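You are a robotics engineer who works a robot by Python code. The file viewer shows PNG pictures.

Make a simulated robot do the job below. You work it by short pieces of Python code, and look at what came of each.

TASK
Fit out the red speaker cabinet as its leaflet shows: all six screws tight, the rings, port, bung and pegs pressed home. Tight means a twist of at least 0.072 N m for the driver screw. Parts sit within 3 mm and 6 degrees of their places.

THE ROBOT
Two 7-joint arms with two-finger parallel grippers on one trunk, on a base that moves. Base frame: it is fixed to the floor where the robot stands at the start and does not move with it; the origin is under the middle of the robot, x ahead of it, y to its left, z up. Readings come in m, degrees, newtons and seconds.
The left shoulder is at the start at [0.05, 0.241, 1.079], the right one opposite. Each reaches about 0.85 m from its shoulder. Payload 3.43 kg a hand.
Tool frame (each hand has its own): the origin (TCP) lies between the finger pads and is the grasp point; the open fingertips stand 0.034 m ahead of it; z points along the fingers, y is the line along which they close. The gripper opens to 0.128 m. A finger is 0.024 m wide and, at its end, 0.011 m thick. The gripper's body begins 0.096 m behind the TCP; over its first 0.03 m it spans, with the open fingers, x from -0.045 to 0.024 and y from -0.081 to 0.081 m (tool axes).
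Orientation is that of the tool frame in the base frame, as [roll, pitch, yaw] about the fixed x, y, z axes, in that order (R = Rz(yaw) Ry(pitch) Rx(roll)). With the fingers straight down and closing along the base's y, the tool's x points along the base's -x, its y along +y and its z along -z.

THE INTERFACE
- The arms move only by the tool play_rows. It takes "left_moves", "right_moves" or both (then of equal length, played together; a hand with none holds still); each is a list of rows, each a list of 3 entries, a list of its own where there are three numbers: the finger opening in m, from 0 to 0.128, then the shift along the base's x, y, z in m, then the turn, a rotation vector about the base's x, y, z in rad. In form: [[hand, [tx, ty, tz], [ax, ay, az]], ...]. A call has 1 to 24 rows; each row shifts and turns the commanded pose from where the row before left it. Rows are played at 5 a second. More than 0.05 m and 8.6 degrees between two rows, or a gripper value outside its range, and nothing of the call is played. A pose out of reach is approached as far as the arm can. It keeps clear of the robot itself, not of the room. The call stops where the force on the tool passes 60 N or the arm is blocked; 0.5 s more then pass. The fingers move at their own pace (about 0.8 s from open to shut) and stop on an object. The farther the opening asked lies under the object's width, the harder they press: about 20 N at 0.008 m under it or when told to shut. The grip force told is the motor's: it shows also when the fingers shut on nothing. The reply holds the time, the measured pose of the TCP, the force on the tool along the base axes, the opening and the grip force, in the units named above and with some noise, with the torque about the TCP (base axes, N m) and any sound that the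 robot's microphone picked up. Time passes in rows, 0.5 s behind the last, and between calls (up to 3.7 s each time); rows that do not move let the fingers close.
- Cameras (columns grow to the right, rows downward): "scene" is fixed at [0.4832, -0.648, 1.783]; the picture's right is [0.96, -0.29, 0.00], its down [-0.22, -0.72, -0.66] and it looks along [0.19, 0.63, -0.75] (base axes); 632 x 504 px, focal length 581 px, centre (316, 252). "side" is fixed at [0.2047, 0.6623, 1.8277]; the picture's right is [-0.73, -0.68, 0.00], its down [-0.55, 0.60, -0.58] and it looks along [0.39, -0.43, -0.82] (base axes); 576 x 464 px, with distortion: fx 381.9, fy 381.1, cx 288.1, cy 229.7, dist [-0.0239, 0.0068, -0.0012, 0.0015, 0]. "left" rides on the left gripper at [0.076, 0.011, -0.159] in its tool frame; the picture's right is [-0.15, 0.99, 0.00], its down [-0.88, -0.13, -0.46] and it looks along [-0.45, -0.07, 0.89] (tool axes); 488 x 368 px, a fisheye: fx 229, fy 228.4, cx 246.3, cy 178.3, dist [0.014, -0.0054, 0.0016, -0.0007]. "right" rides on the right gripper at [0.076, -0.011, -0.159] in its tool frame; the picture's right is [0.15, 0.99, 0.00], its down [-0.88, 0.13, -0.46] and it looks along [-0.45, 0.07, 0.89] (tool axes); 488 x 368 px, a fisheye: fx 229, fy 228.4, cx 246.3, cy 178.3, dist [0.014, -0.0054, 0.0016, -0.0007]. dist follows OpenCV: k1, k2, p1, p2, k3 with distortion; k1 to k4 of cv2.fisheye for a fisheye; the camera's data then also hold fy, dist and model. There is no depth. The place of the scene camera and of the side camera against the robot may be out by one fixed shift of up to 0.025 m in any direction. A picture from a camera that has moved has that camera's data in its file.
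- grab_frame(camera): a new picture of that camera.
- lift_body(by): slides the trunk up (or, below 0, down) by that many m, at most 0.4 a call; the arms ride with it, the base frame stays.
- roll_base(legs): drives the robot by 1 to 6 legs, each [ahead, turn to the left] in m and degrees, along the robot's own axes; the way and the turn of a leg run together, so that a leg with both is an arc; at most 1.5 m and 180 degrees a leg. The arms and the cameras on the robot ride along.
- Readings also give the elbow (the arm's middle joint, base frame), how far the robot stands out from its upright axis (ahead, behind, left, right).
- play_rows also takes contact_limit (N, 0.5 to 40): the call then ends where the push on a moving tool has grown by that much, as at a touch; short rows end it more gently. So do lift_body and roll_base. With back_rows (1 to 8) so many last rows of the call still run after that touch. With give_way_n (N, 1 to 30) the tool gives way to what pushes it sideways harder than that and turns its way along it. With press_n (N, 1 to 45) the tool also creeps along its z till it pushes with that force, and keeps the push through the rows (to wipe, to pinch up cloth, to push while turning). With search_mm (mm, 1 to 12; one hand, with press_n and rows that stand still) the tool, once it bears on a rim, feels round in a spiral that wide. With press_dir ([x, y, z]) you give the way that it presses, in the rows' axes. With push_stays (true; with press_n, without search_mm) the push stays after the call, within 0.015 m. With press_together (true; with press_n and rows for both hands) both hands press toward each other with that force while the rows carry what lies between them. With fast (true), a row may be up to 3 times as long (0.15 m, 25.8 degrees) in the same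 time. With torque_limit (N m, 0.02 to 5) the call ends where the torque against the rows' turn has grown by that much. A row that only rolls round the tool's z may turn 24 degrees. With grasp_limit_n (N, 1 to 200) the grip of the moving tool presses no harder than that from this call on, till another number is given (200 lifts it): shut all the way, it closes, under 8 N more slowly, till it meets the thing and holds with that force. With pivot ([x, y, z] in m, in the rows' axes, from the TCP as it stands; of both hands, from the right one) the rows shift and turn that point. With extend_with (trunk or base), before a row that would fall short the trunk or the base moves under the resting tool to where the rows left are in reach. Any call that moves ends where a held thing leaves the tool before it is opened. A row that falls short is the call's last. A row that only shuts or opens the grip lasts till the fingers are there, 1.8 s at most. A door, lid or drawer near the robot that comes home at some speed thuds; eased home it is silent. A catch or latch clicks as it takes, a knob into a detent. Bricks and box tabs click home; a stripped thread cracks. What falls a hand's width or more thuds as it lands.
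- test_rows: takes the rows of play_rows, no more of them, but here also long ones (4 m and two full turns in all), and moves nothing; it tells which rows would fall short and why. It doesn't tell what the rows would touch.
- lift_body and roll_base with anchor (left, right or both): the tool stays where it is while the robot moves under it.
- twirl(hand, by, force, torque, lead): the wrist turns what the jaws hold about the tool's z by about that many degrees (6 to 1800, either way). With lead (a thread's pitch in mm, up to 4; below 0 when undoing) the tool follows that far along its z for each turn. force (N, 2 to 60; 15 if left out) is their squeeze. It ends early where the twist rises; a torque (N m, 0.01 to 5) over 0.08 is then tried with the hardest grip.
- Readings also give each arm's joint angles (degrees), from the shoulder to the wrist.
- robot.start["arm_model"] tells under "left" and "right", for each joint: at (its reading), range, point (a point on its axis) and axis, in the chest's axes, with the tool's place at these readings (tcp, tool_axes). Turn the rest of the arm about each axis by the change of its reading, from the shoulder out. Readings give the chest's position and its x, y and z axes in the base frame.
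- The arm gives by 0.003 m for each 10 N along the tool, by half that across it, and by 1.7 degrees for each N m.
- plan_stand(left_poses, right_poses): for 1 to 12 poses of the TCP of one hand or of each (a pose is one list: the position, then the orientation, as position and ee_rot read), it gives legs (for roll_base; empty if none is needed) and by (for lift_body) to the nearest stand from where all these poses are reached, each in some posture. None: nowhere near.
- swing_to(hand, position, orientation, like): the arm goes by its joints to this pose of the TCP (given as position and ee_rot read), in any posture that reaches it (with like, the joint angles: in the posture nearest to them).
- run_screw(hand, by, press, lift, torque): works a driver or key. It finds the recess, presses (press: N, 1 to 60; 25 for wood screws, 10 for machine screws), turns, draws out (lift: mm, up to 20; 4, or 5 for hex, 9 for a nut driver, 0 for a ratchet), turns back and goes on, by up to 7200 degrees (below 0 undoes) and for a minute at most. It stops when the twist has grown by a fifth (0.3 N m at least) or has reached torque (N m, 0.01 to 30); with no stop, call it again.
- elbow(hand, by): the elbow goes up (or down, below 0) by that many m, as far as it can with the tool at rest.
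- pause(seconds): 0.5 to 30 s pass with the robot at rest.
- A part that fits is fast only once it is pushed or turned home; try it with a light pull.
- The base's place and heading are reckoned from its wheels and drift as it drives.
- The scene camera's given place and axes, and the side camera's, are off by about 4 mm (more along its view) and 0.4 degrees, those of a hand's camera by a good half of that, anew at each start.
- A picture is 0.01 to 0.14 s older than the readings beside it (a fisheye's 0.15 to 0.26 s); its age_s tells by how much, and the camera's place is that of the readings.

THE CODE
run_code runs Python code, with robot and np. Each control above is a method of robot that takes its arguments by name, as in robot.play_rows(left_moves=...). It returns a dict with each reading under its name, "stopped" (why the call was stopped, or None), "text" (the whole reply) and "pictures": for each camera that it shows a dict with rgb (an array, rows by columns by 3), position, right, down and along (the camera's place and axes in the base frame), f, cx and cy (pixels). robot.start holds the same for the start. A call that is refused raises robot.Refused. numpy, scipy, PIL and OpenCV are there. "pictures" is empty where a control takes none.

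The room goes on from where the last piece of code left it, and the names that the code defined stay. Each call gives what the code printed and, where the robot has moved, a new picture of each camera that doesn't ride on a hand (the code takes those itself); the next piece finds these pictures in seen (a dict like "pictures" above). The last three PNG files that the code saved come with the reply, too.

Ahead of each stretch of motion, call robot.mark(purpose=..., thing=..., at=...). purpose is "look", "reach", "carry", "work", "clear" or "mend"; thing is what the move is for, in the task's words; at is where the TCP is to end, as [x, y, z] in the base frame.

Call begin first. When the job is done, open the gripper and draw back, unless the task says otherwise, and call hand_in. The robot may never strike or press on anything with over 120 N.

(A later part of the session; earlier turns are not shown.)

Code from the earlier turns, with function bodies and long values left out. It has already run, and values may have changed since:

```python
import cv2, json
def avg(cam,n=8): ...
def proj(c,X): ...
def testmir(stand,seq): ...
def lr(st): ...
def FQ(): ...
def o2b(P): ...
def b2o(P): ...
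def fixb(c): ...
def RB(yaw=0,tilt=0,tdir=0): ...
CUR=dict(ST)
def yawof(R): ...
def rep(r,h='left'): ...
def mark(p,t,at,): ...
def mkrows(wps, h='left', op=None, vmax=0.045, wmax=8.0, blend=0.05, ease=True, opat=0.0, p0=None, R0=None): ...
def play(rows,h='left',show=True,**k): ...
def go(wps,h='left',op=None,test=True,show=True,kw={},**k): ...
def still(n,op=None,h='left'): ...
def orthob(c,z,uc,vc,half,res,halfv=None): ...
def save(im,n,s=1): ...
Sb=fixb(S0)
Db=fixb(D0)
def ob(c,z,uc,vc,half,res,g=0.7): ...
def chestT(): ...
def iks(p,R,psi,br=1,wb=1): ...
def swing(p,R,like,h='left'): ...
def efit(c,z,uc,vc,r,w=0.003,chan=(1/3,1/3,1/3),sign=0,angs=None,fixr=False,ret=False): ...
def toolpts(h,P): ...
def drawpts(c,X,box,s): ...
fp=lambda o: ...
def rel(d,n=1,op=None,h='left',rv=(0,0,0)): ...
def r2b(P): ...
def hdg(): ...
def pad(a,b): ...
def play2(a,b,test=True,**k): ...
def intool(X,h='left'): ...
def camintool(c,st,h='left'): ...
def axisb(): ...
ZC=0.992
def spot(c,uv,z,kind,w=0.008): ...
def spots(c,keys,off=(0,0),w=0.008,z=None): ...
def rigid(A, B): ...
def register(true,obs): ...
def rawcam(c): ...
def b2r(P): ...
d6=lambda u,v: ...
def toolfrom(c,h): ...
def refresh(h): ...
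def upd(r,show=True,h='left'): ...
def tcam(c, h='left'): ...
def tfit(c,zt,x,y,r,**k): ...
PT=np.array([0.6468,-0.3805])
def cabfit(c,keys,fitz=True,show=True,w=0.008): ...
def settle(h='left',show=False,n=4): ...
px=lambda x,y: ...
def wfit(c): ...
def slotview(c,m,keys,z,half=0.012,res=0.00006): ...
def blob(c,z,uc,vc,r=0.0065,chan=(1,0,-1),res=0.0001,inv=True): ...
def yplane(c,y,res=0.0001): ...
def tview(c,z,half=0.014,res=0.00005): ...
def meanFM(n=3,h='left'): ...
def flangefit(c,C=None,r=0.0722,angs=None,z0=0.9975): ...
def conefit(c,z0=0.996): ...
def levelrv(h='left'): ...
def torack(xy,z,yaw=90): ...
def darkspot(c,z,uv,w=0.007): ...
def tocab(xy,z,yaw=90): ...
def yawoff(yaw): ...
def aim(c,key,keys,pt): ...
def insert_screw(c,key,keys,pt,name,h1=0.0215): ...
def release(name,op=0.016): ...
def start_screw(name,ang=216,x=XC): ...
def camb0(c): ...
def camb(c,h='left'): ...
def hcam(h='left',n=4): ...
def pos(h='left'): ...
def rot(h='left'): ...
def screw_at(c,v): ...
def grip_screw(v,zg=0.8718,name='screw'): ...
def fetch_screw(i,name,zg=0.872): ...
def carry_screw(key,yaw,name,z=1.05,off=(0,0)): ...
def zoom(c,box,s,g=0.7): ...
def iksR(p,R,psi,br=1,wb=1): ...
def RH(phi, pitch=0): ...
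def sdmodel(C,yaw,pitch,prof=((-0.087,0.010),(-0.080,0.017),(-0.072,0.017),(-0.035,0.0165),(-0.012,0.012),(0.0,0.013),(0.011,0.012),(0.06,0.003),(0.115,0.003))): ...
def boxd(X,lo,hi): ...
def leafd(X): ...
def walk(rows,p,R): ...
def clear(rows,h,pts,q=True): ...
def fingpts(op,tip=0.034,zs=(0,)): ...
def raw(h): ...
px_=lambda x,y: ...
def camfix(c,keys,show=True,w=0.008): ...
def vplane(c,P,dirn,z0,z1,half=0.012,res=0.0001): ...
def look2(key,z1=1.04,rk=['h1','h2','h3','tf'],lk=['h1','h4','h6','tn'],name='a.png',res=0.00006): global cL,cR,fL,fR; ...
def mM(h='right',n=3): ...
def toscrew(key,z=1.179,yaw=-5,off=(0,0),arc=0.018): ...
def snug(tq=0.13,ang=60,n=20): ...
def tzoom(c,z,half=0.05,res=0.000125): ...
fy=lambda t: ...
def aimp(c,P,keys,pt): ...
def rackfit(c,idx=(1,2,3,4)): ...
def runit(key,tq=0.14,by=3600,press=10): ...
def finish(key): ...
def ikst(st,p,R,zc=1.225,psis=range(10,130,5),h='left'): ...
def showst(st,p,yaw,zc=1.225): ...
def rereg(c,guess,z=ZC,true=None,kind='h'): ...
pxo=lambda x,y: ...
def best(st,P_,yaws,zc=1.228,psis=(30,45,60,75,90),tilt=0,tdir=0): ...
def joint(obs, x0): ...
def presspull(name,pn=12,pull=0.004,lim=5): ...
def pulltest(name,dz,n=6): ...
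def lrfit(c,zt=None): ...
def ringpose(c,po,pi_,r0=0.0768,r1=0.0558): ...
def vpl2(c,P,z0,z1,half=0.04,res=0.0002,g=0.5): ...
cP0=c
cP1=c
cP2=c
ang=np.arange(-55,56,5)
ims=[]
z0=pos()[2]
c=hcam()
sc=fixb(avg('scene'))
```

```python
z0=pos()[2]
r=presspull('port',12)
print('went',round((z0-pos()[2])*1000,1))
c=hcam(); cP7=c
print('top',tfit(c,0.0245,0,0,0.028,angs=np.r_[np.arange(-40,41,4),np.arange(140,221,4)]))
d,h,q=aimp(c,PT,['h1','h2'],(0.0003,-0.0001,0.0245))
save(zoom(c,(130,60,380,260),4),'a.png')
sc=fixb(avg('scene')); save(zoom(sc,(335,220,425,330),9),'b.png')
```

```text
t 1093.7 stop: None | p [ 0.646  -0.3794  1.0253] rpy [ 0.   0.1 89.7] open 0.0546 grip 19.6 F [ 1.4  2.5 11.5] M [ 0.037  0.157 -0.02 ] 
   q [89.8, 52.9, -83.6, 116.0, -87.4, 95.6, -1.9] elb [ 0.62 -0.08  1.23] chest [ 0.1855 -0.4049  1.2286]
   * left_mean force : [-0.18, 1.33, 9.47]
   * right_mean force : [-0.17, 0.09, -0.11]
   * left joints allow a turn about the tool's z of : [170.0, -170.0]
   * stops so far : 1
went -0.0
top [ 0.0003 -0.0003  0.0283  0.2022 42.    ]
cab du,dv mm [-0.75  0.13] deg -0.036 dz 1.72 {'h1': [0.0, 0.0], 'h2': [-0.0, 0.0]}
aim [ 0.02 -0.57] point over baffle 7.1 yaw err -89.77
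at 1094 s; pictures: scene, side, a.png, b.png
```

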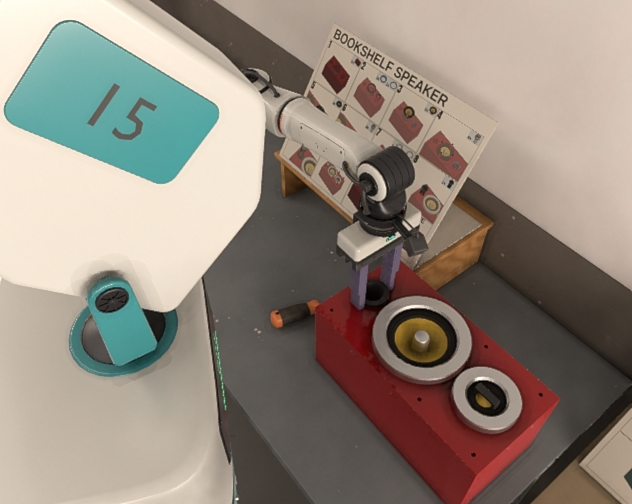

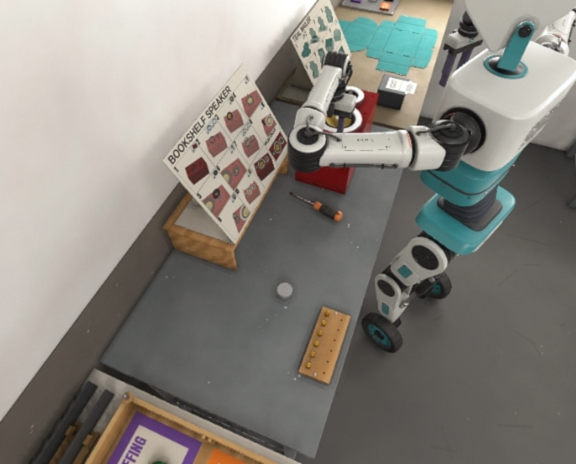

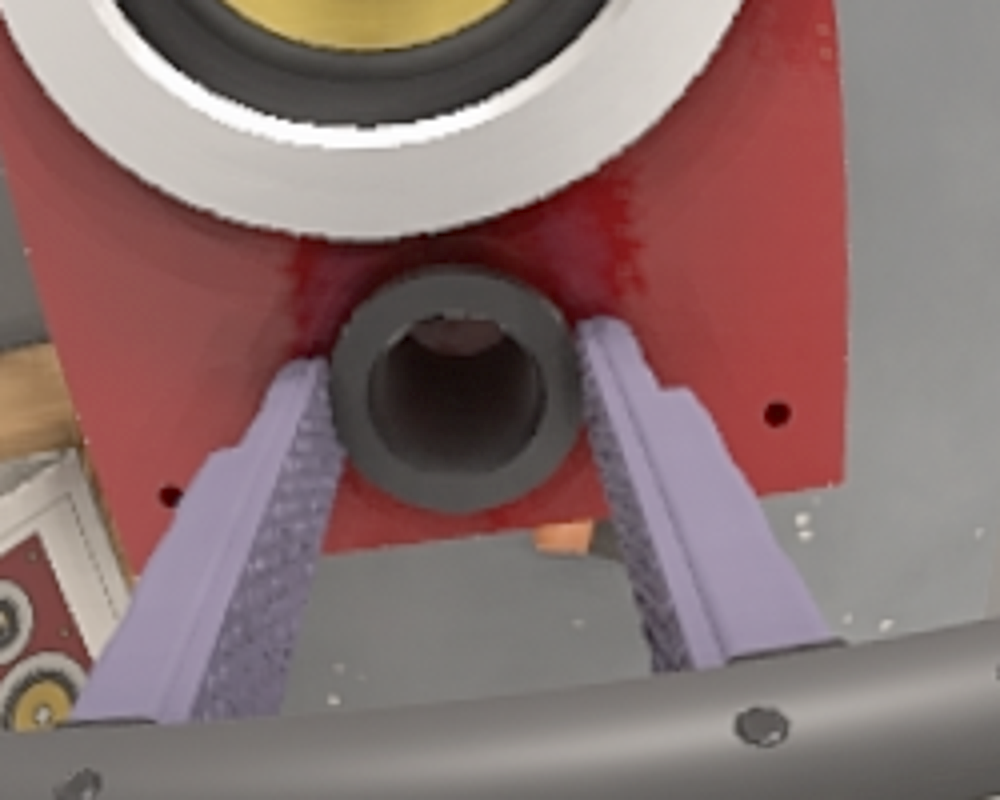

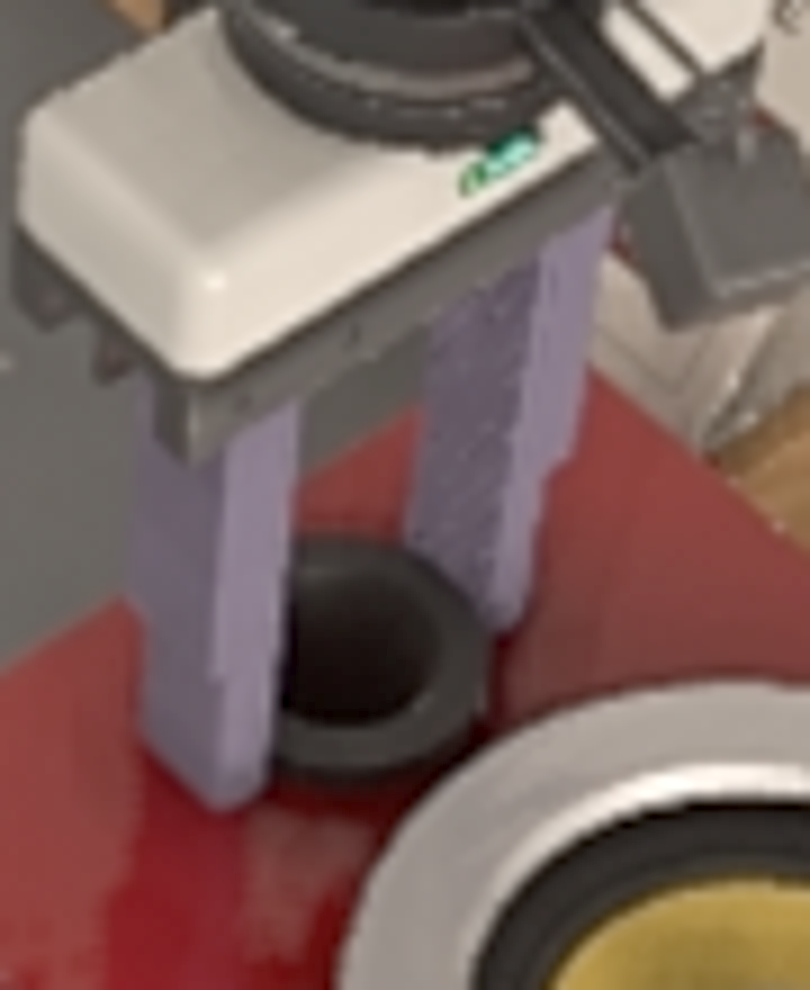

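```python
mark('reach','port',pos()+[0,0,0.003])
r=play(rel((0,0,0.005),2)+rel((0,-0.0004,0.0025),2,op=0.061))
c=settle(); cP8=c
m,q,uv=cabfit(c,['h1','h2'])
zb=pos()[2]-ZC-q[3]; print('baffle at tool z',zb, 'hole in tool',intool('left',np.r_[m(PT),ZC+q[3]]) if False else rot().inv().apply(np.r_[m(PT),ZC+q[3]]-pos()))
for zt in (0.026,0.028,0.030,0.032):
    print(zt,tfit(c,zt,0,0,0.028,angs=np.r_[np.arange(100,261,4)]),tfit(c,zt,0,0,0.0193))
save(zoom(c,(130,60,380,260),4),'a.png')
sc=fixb(avg('scene')); save(zoom(sc,(335,220,425,330),9),'b.png')
```

```text
t 1095.0 stop: None | p [ 0.6458 -0.3794  1.0267] rpy [ 0.1  0.  89.9] open 0.0613 grip 0.1 F [-0.2 -0.   0.2] M [-0.002  0.022  0.01 ] 
   q [90.0, 52.7, -83.4, 116.0, -87.1, 96.0, -1.6] elb [ 0.62 -0.08  1.23] chest [ 0.1851 -0.4054  1.2282]
   * left joints allow a turn about the tool's z of : [170.0, -170.0]
   * stops so far : 1
cab du,dv mm [-9.72 -0.09] deg -2.663 dz -3.12 {'h1': [-0.0, -0.0], 'h2': [0.0, -0.0]}
baffle at tool z 0.037740076844932226 hole in tool [0.0012 0.0021 0.0377]
0.026 [-0.0007  0.      0.028   0.1576 39.    ] [-0.0009  0.0001  0.0193  0.2599 90.    ]
0.028 [-0.0016 -0.0001  0.0283  0.1585 39.    ] [-0.0017 -0.0001  0.0195  0.2879 90.    ]
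0.03 [-0.0024 -0.0002  0.0286  0.1679 39.    ] [-0.0026 -0.0002  0.0196  0.3223 90.    ]
0.032 [-0.0032 -0.0004  0.029   0.1921 39.    ] [-0.0034 -0.0004  0.0199  0.3361 90.    ]
at 1096 s; pictures: scene, side, a.png, b.png
```

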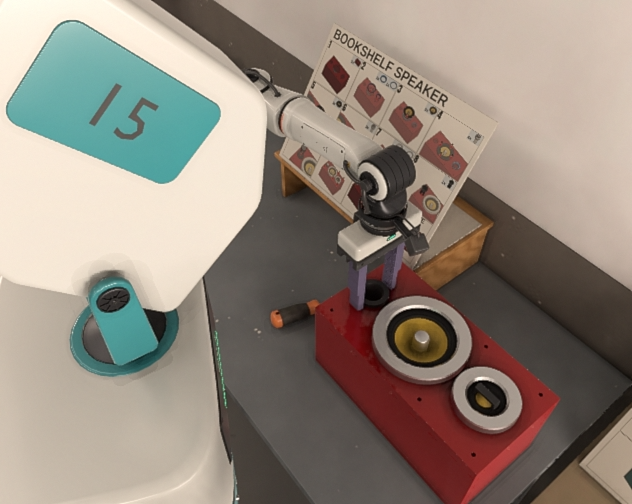

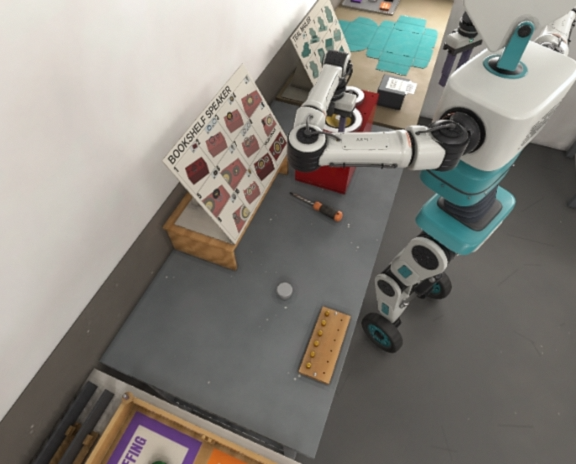

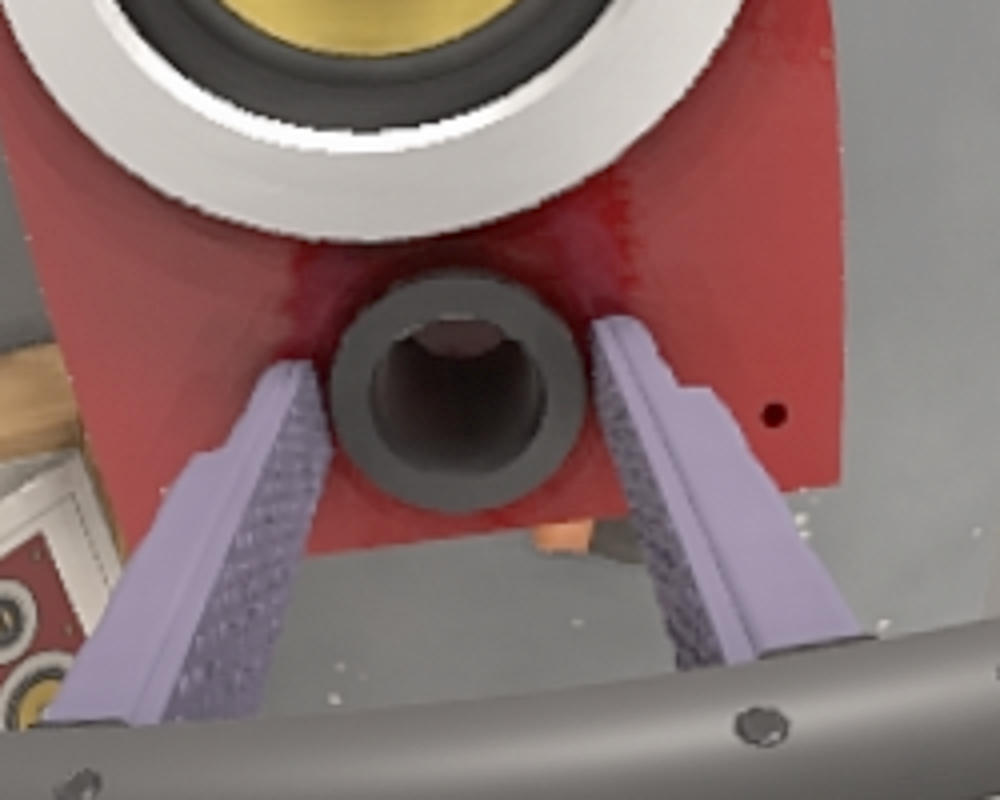

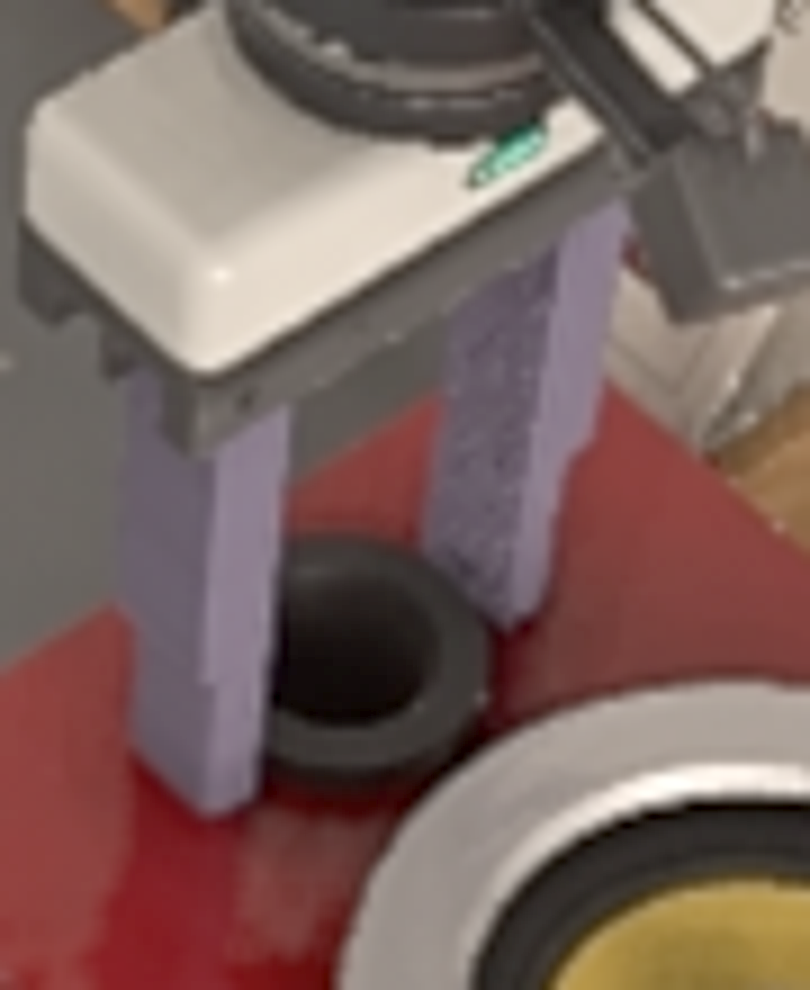

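```python
mark('reach','port',pos()+[0,0,0.001])
r=play(rel((0,0.0003,0.001),1,op=0.058)+still(3,op=0.044))
z0=pos()[2]; c=hcam(); cP9=c
d,h,q=aimp(c,PT,['h1','h2'],(0.0003,-0.0001,0.0312))
mark('work','port',pos())
r=play(still(6),press_n=17)
print('went',round((z0-pos()[2])*1000,1))
c=hcam(); cP10=c
d,h,q=aimp(c,PT,['h1','h2'],(0.0003,-0.0001,0.0312))
for cc in (cP9,cP10):
  for zt in (0.026,0.028):
    print(zt,tfit(cc,zt,0,0,0.028,angs=np.r_[np.arange(130,231,4)]),tfit(cc,zt,0,0,0.0193))
save(zoom(c,(130,60,380,260),4),'a.png')
sc=fixb(avg('scene')); save(zoom(sc,(335,220,425,330),9),'b.png')
```

```text
t 1096.6 stop: None | p [ 0.6461 -0.3782  1.0272] rpy [ 0.1 -0.1 89.7] open 0.0543 grip 20.5 F [0.8 0.4 0.8] M [ 0.006 -0.013  0.02 ] 
   q [90.1, 52.8, -83.3, 116.1, -87.0, 96.1, -1.7] elb [ 0.62 -0.08  1.23] chest [ 0.1851 -0.4054  1.2283]
   * left_mean force : [-0.09, 0.87, 0.14]
   * right_mean force : [0.21, -0.44, 0.04]
   * left joints allow a turn about the tool's z of : [170.0, -170.0]
   * stops so far : 1
cab du,dv mm [-1.17  1.74] deg -0.179 dz -0.09 {'h1': [-0.0, -0.0], 'h2': [0.0, -0.0]}
aim [-0.07 -0.26] point over baffle 4.0 yaw err -89.89
t 1098.0 stop: None | p [ 0.6462 -0.3793  1.0242] rpy [-0.   0.  90.1] open 0.0543 grip 20.0 F [-0.5  2.1 18.2] M [0.105 0.195 0.13 ] 
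   q [89.5, 52.8, -83.4, 115.9, -87.5, 95.7, -1.7] elb [ 0.61 -0.08  1.23] chest [ 0.1824 -0.4052  1.2268]
   * left_mean force : [-1.11, 1.99, 12.65]
   * right_mean force : [0.06, -0.22, 0.08]
   * left joints allow a turn about the tool's z of : [170.0, -170.0]
   * heard : snap
   * stops so far : 1
went 3.0
cab du,dv mm [-0.63  0.49] deg 0.062 dz 0.62 {'h1': [0.0, -0.0], 'h2': [0.0, -0.0]}
aim [-0.26 -0.39] point over baffle 0.4 yaw err -90.03
0.026 [ 0.0061 -0.0031  0.0339  0.313  26.    ] [ 0.0011  0.0001  0.0193  0.1474 90.    ]
0.028 [ 0.0002  0.0001  0.0282  0.2041 21.    ] [ 0.0003 -0.      0.0195  0.149  90.    ]
0.026 [ 0.0002  0.0003  0.0287  0.1252 24.    ] [-0.0009 -0.0001  0.0191  0.3503 90.    ]
0.028 [-0.0006  0.0002  0.029   0.1041 24.    ] [-0.0017 -0.0002  0.0194  0.3418 90.    ]
at 1098 s; pictures: scene, side, a.png, b.png
```

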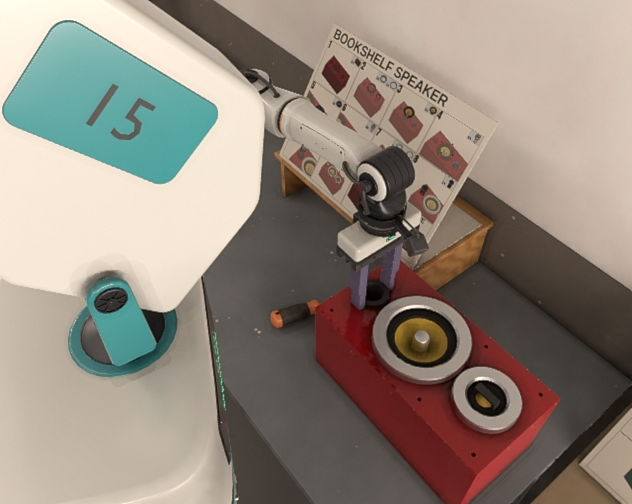

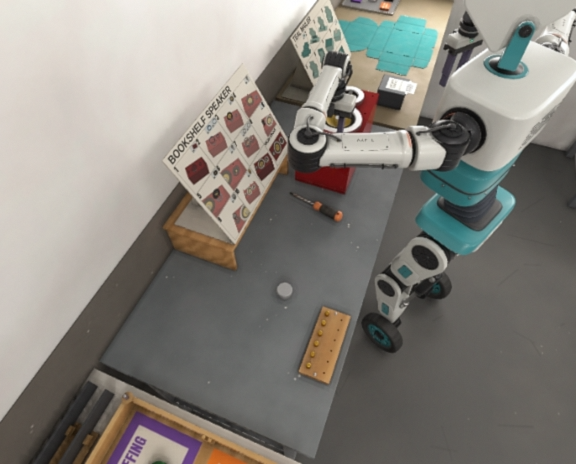

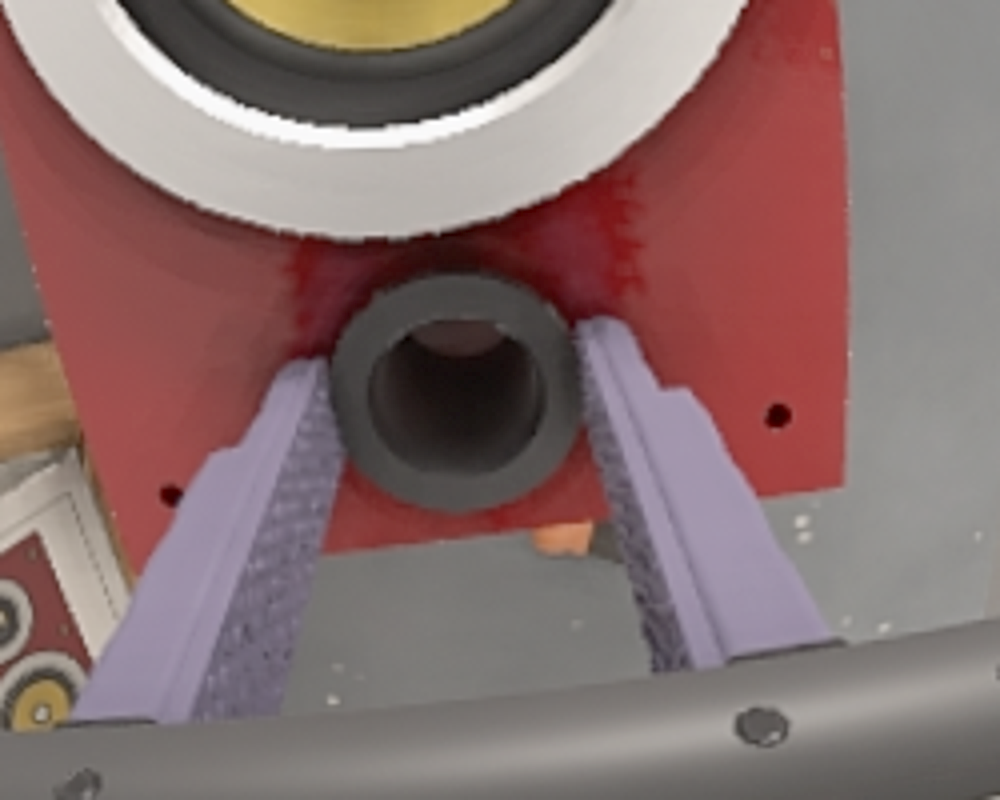

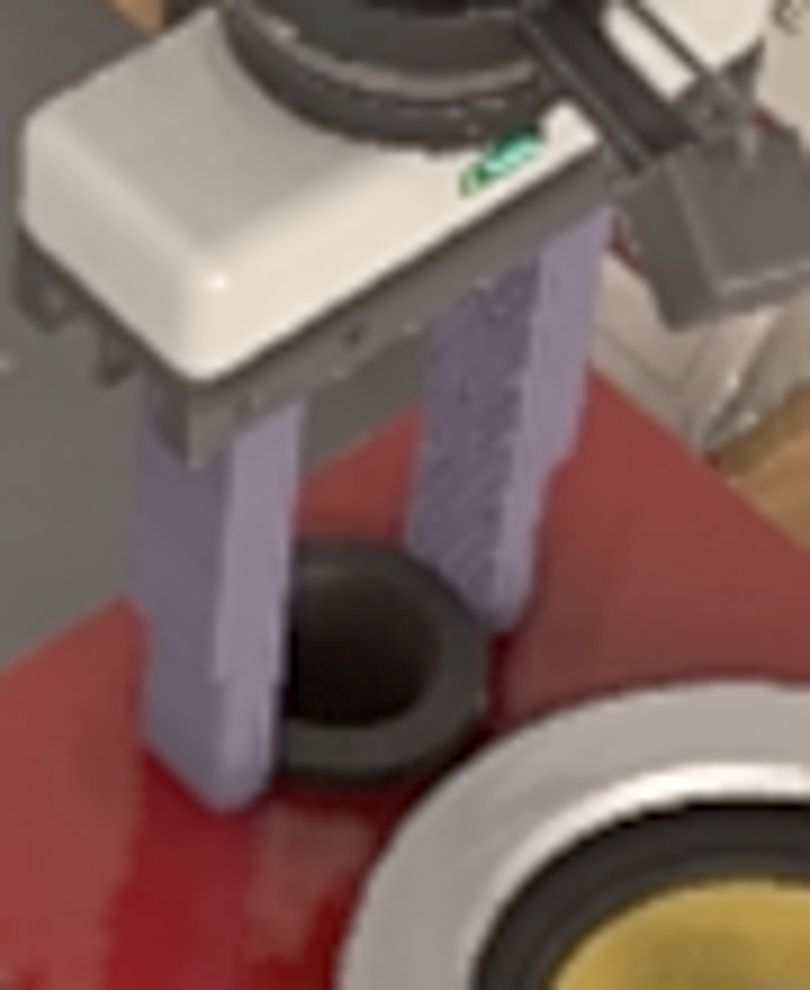

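```python
r=pulltest('port',0.0095,5)
```

```text
t 1100.3 stop: None | p [ 0.6458 -0.3788  1.0247] rpy [ 0.2  0.1 90. ] open 0.0543 grip 20.0 F [-0.3 -1.1 -5.9] M [-0.046 -0.036  0.09 ] 
   q [89.6, 52.9, -83.2, 116.2, -87.4, 95.9, -1.4] elb [ 0.61 -0.08  1.23] chest [ 0.1846 -0.4057  1.2281]
   * left_mean force : [-0.01, -0.69, -0.71]
   * right_mean force : [0.04, 0.02, 0.09]
   * left joints allow a turn about the tool's z of : [170.0, -170.0]
   * stops so far : 1
pull F [-0.01, -0.69, -0.71]
at 1100 s; pictures: scene, side
```

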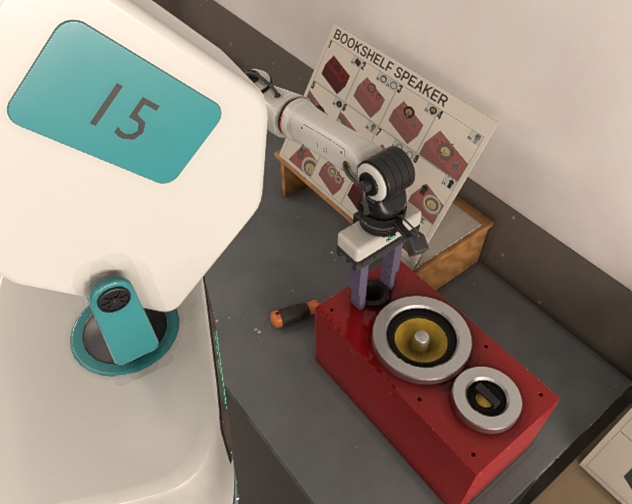

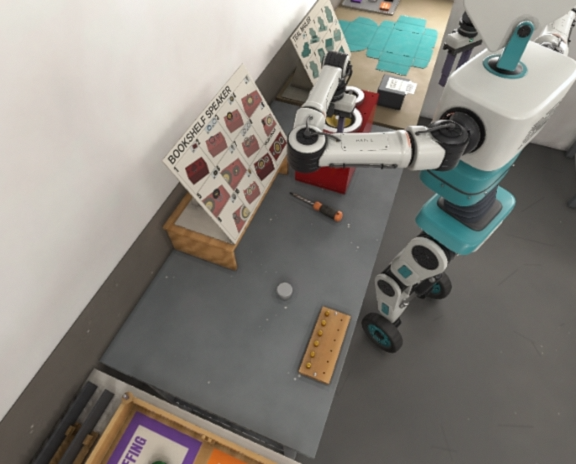

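```python
upd(robot.pause(seconds=0.5))
for cc in (cP0,cP1,cP2):
    for z in (0.850,0.854):
        print(z,efit(cc,z,0.604,0.088,0.021,w=0.004))
save(np.hstack([ob(cP0,0.854,0.604,0.088,0.04,0.000125),ob(cP2,0.854,0.604,0.088,0.04,0.000125)]),'a.png')
uv=proj(Sb,[[0.609,0.085,0.84]])[0]; uv2=proj(Db,[[0.609,0.085,0.84]])[0]
a=zoom(Sb,(int(uv[0])-20,int(uv[1])-20,int(uv[0])+20,int(uv[1])+20),16); b=zoom(Db,(int(uv2[0])-20,int(uv2[1])-20,int(uv2[0])+20,int(uv2[1])+20),16)
save(np.hstack([a,b]),'b.png')
save(zoom(cP0,(0,0,140,70),8),'c.png')
```

```text
t 1100.8 stop: None | p [ 0.6458 -0.3788  1.0247] rpy [ 0.3  0.1 90.1] open 0.0543 grip 19.4 F [-1.  -0.4 -4.8] M [-0.016 -0.015  0.04 ] 
   q [89.6, 52.9, -83.2, 116.1, -87.3, 95.9, -1.4] elb [ 0.61 -0.08  1.23] chest [ 0.1847 -0.4058  1.2281]
   * left_mean force : [-0.7, -1.1, -5.13]
   * right_mean force : [-0.34, 0.36, 0.08]
   * stops so far : 1
0.85 [ 0.6029  0.0878  0.0221  0.2055 90.    ]
0.854 [ 0.6042  0.0874  0.0218  0.1999 90.    ]
0.85 [ 0.604   0.0874  0.0223  0.1508 90.    ]
0.854 [ 0.6053  0.087   0.0219  0.1488 90.    ]
0.85 [ 0.6037  0.0873  0.0222  0.1993 90.    ]
0.854 [ 0.6037  0.087   0.0209  0.3537 90.    ]
at 1101 s; pictures: scene, side, a.png, b.png, c.png
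```

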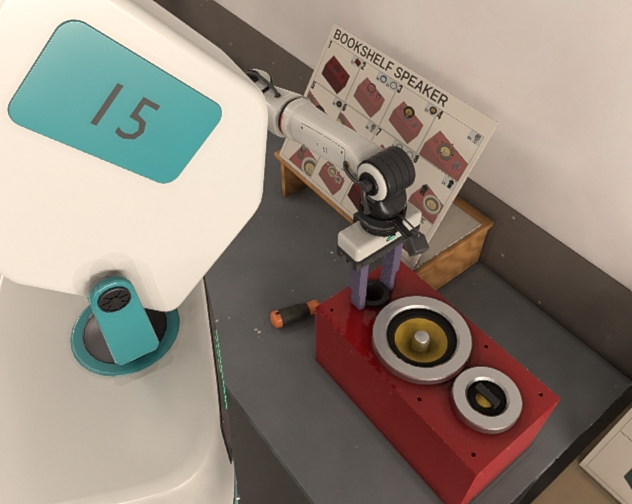

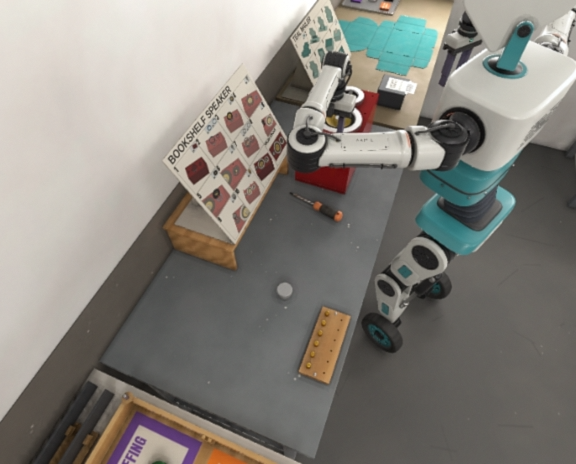

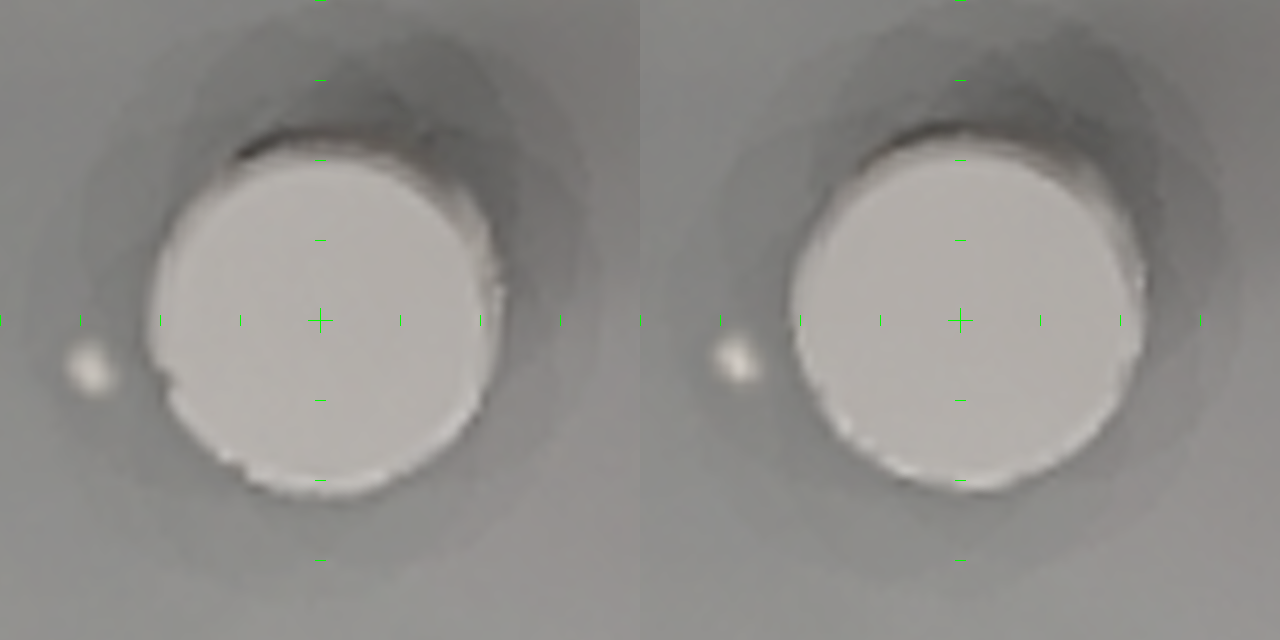

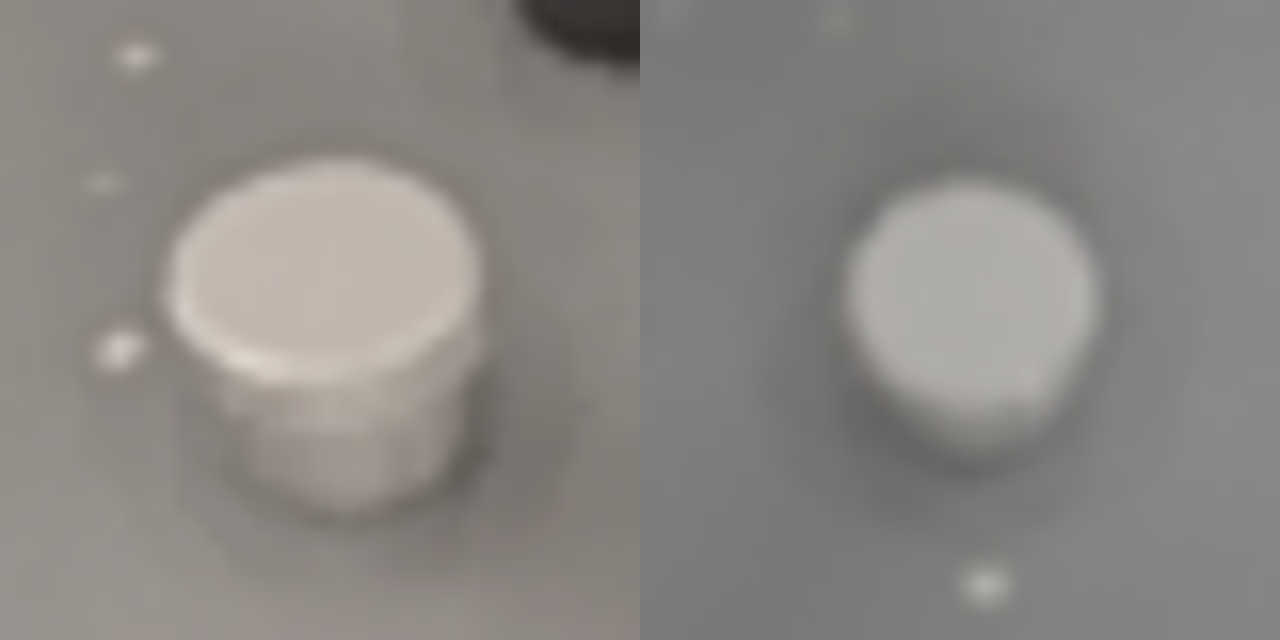

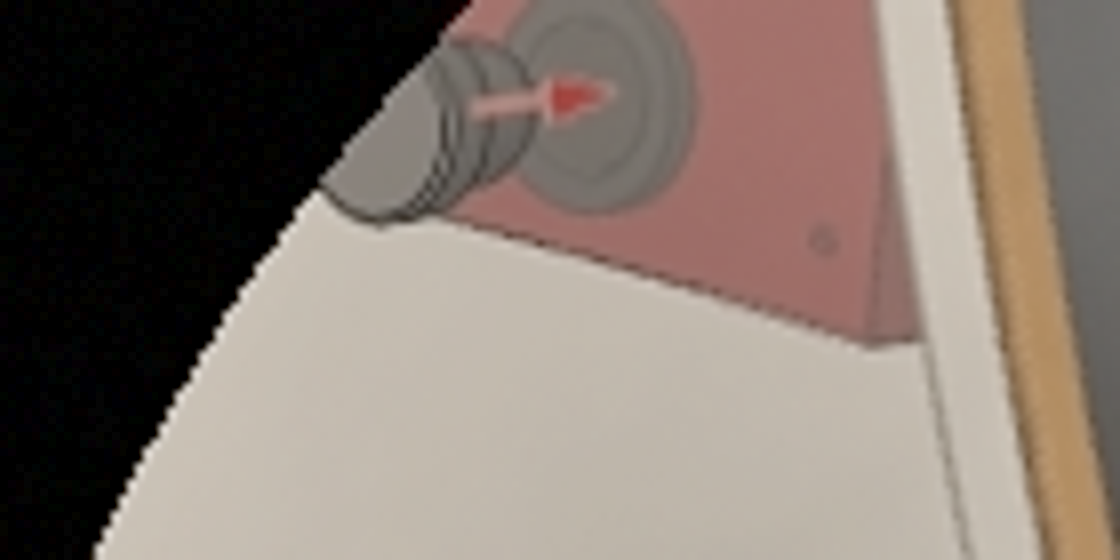

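```python
mark('clear','port',pos()+[0,0,0.012])
p=pos()
wps=[((p[0],p[1],1.05),RB(90)),((0.635,-0.27,1.06),RB(90)),((0.607,0.06,0.95),RB(90)),((0.604,0.0878,0.915),RB(90)),((0.604,0.0878,0.895),RB(90))]
rows=mkrows(wps,op=0.06,vmax=0.045,p0=p+[0,0,0.005])
print(robot.test_rows(left_moves=rows)['text'])
r=play(rel((0,0,-0.0012),1,op=0.0543)+still(1,op=0.062)+rel((0,0,0.005),1,op=0.062),show=False)
mark('reach','bung',wps[-1][0])
r=go(wps,op=0.06,vmax=0.045)
c=settle(); cB0=c
for z in (0.850,0.854):
    print(z,efit(c,z,0.604,0.088,0.0215,w=0.003))
save(zoom(c,(130,60,380,260),4),'a.png'); save(ob(c,0.852,0.604,0.088,0.04,0.000125),'b.png')
sc=fixb(avg('scene')); scPort=sc; save(zoom(sc,(335,250,425,330),9),'c.png')
```

```text
every row is in reach
t 1106.0 stop: None | p [0.6033 0.0881 0.8957] rpy [-0.5  0.1 90.2] open 0.0603 grip 0.1 F [-0.1  0.  -0.7] M [ 0.009 -0.004 -0.05 ] 
   q [84.9, 121.5, -105.5, 103.2, -91.9, 69.6, -83.1] elb [0.32 0.1  1.23] chest [ 0.1856 -0.4051  1.226 ]
   * left joints allow a turn about the tool's z of : [90.0, -250.0]
   * stops so far : 1
0.85 [ 0.6049  0.0896  0.021   0.3392 82.    ]
0.854 [ 0.6046  0.0881  0.0206  0.3762 85.    ]
at 1106 s; pictures: scene, side, a.png, b.png, c.png
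```

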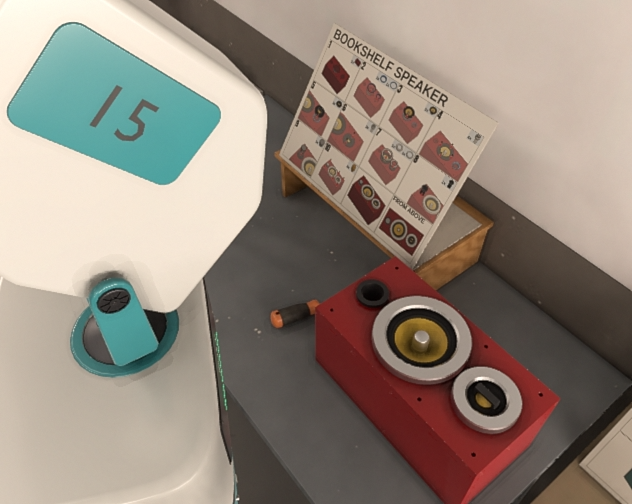

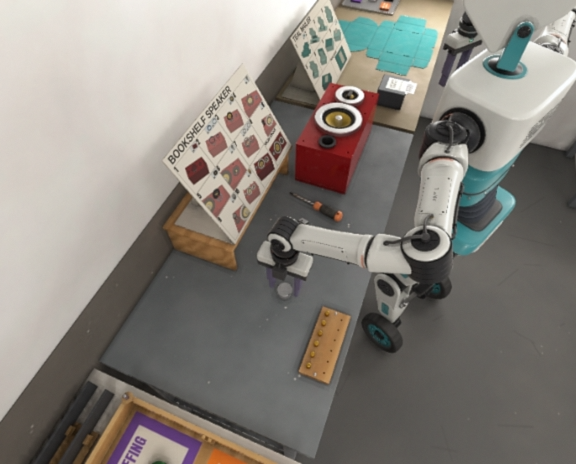

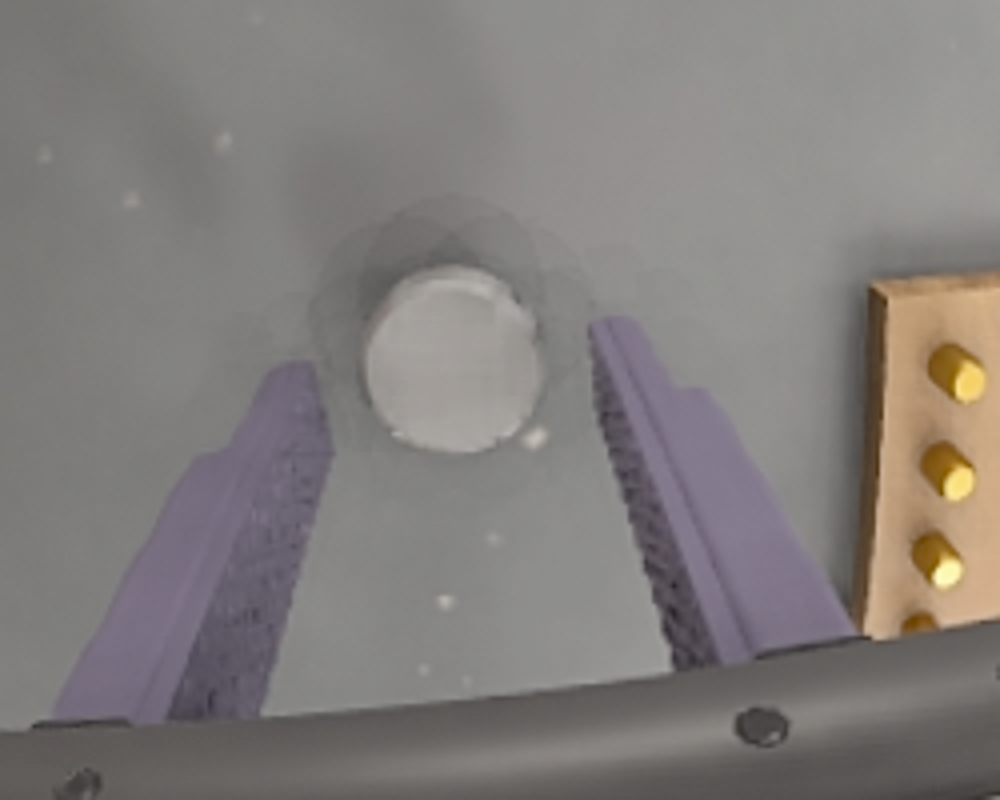

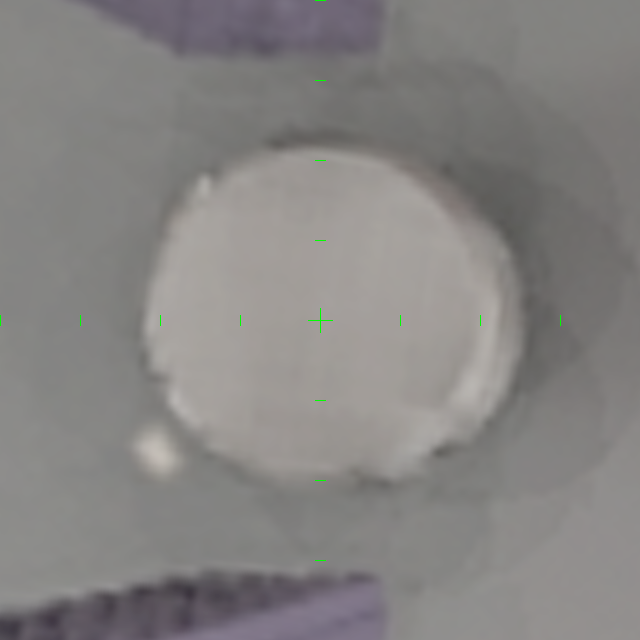

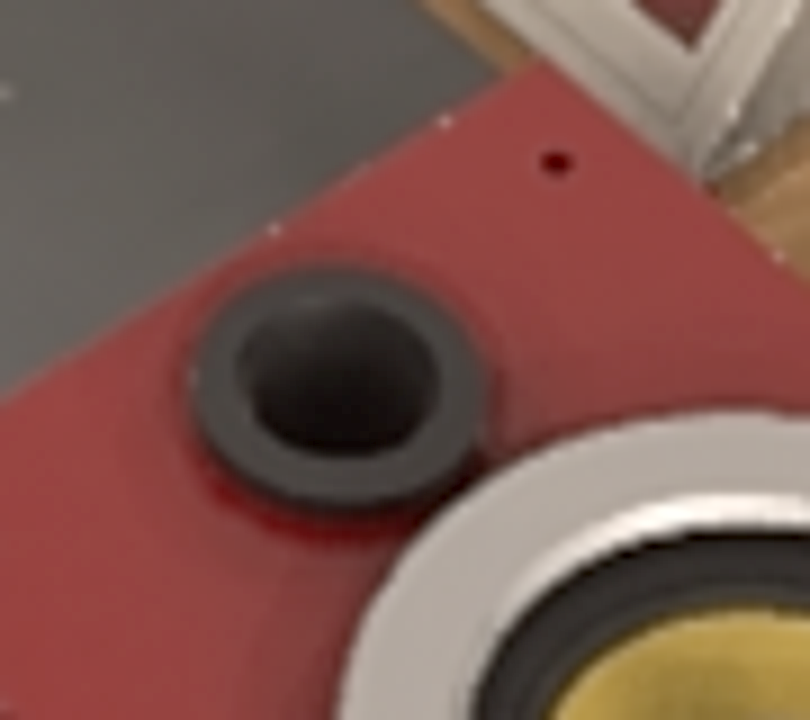

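```python
T=np.array([0.6047,0.0888,0.8770]); mark('reach','bung',T)
r=go([(np.r_[T[:2],0.887],RB(90)),(T,RB(90))],op=0.052,vmax=0.01,blend=0.004,kw=dict(contact_limit=3))
c=hcam(); cB1=c
for zt in (0.022,0.024,0.026): print(zt,tfit(c,zt,0,0,0.021,angs=np.arange(80,281,4)))
save(tzoom(c,0.025,0.035,0.0001),'a.png')
```

```text
t 1107.8 stop: None | p [0.6045 0.0876 0.8767] rpy [-0.  -0.1 90.1] open 0.0524 grip 0.2 F [ 0.4 -0.1 -0.7] M [ 0.042  0.027 -0.03 ] 
   q [84.4, 119.4, -108.7, 101.7, -92.4, 66.3, -82.4] elb [0.33 0.1  1.23] chest [ 0.1856 -0.405   1.226 ]
   * left joints allow a turn about the tool's z of : [90.0, -250.0]
   * stops so far : 1
0.022 [-0.0002  0.0005  0.02    0.2082 51.    ]
0.024 [-0.0011  0.0004  0.0202  0.2081 51.    ]
0.026 [-0.0019  0.0002  0.0205  0.2145 51.    ]
at 1108 s; pictures: scene, side, a.png
```

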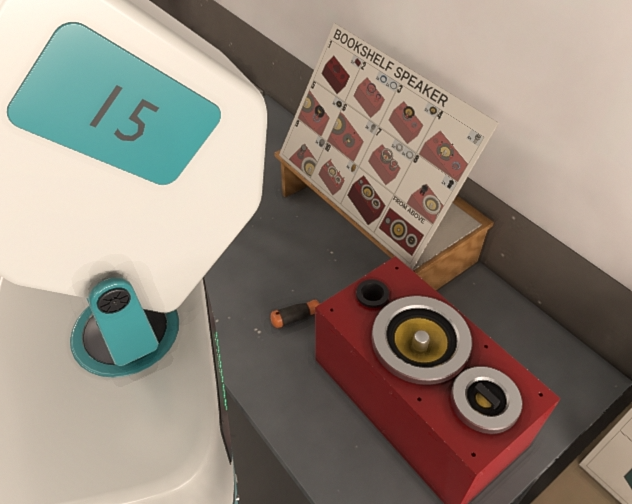

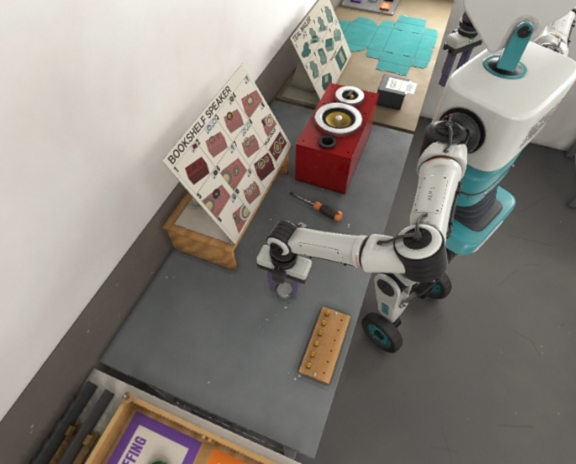

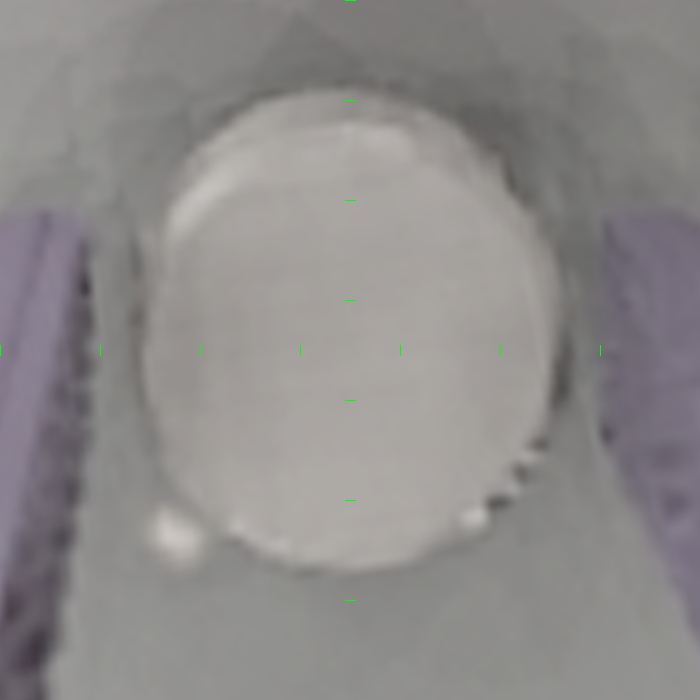

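```python
mark('reach','bung',pos())
r=play(still(4,op=0.030))
c=hcam(); cB2=c
p=pos()
# bung bottom is about p[2]-0.822 ahead of the TCP
LB=p[2]-0.822; print('LB',LB)
zt=ZC+0.007+LB+0.010
wps=[((p[0],p[1],0.92),RB(90)),((0.612,0.03,0.99),RB(90)),((0.632,-0.26,1.09),RB(90)),((0.646,-0.3793,1.085),RB(90)),((0.646,-0.3793,zt),RB(90))]
BP=np.array([[0.02*np.cos(a),0.02*np.sin(a),LB] for a in np.linspace(0,2*np.pi,12)])
rows=mkrows(wps,vmax=0.045)
for i,(pp,R) in enumerate(walk(rows,pos(),rot())):
    print(i,np.round(pp,3),round(boxd(pp+R.apply(BP),(0.557,-0.695,0.8),(0.737,-0.342,ZC+0.007)).min(),3))
if CUR['left_opening']>0.037:
    mark('carry','bung',wps[-1][0]); r=go(wps,vmax=0.045)
    c=settle(); cB3=c
    save(zoom(c,(130,60,380,260),4),'a.png'); save(np.hstack([tzoom(cB2,0.025,0.035,0.0001),tzoom(c,0.025,0.035,0.0001)]),'b.png')
    sc=fixb(avg('scene')); save(zoom(sc,(335,230,425,330),9),'c.png')
```

```text
t 1109.2 stop: None | p [0.6045 0.0881 0.8765] rpy [ 0.3  0.1 90. ] open 0.0428 grip 20.1 F [-1.3 -1.  -0.1] M [ 0.015 -0.016  0.01 ] 
   q [84.5, 119.2, -108.7, 101.1, -91.8, 66.6, -83.0] elb [0.33 0.1  1.23] chest [ 0.1856 -0.405   1.226 ]
   * left_mean force : [0.05, 0.02, -0.13]
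   * right_mean force : [-0.17, 0.19, 0.2]
   * left joints allow a turn about the tool's z of : [90.0, -250.0]
   * stops so far : 1
LB 0.05447996243382991
0 [0.605 0.088 0.876] 0.41
1 [0.605 0.088 0.9  ] 0.41
2 [0.607 0.073 0.939] 0.395
3 [0.61  0.045 0.97 ] 0.367
4 [0.613 0.01  0.995] 0.332
5 [ 0.616 -0.029  1.01 ] 0.293
6 [ 0.619 -0.07   1.024] 0.252
7 [ 0.622 -0.11   1.038] 0.212
8 [ 0.624 -0.15   1.052] 0.172
9 [ 0.627 -0.19   1.066] 0.132
10 [ 0.63  -0.23   1.079] 0.095
11 [ 0.634 -0.272  1.087] 0.06
12 [ 0.638 -0.314  1.088] 0.035
13 [ 0.643 -0.357  1.086] 0.032
14 [ 0.646 -0.379  1.076] 0.023
15 [ 0.646 -0.379  1.063] 0.01
t 1112.6 stop: None | p [ 0.6465 -0.3807  1.0636] rpy [-0.1 -0.3 90.1] open 0.0425 grip 19.9 F [0.6 0.4 0.3] M [-0.016 -0.015  0.02 ] 
   q [90.1, 51.3, -76.4, 114.6, -84.4, 102.6, -1.0] elb [ 0.62 -0.09  1.23] chest [ 0.1843 -0.4045  1.2273]
   * left joints allow a turn about the tool's z of : [170.0, -170.0]
   * stops so far : 1
at 1113 s; pictures: scene, side, a.png, b.png, c.png
```

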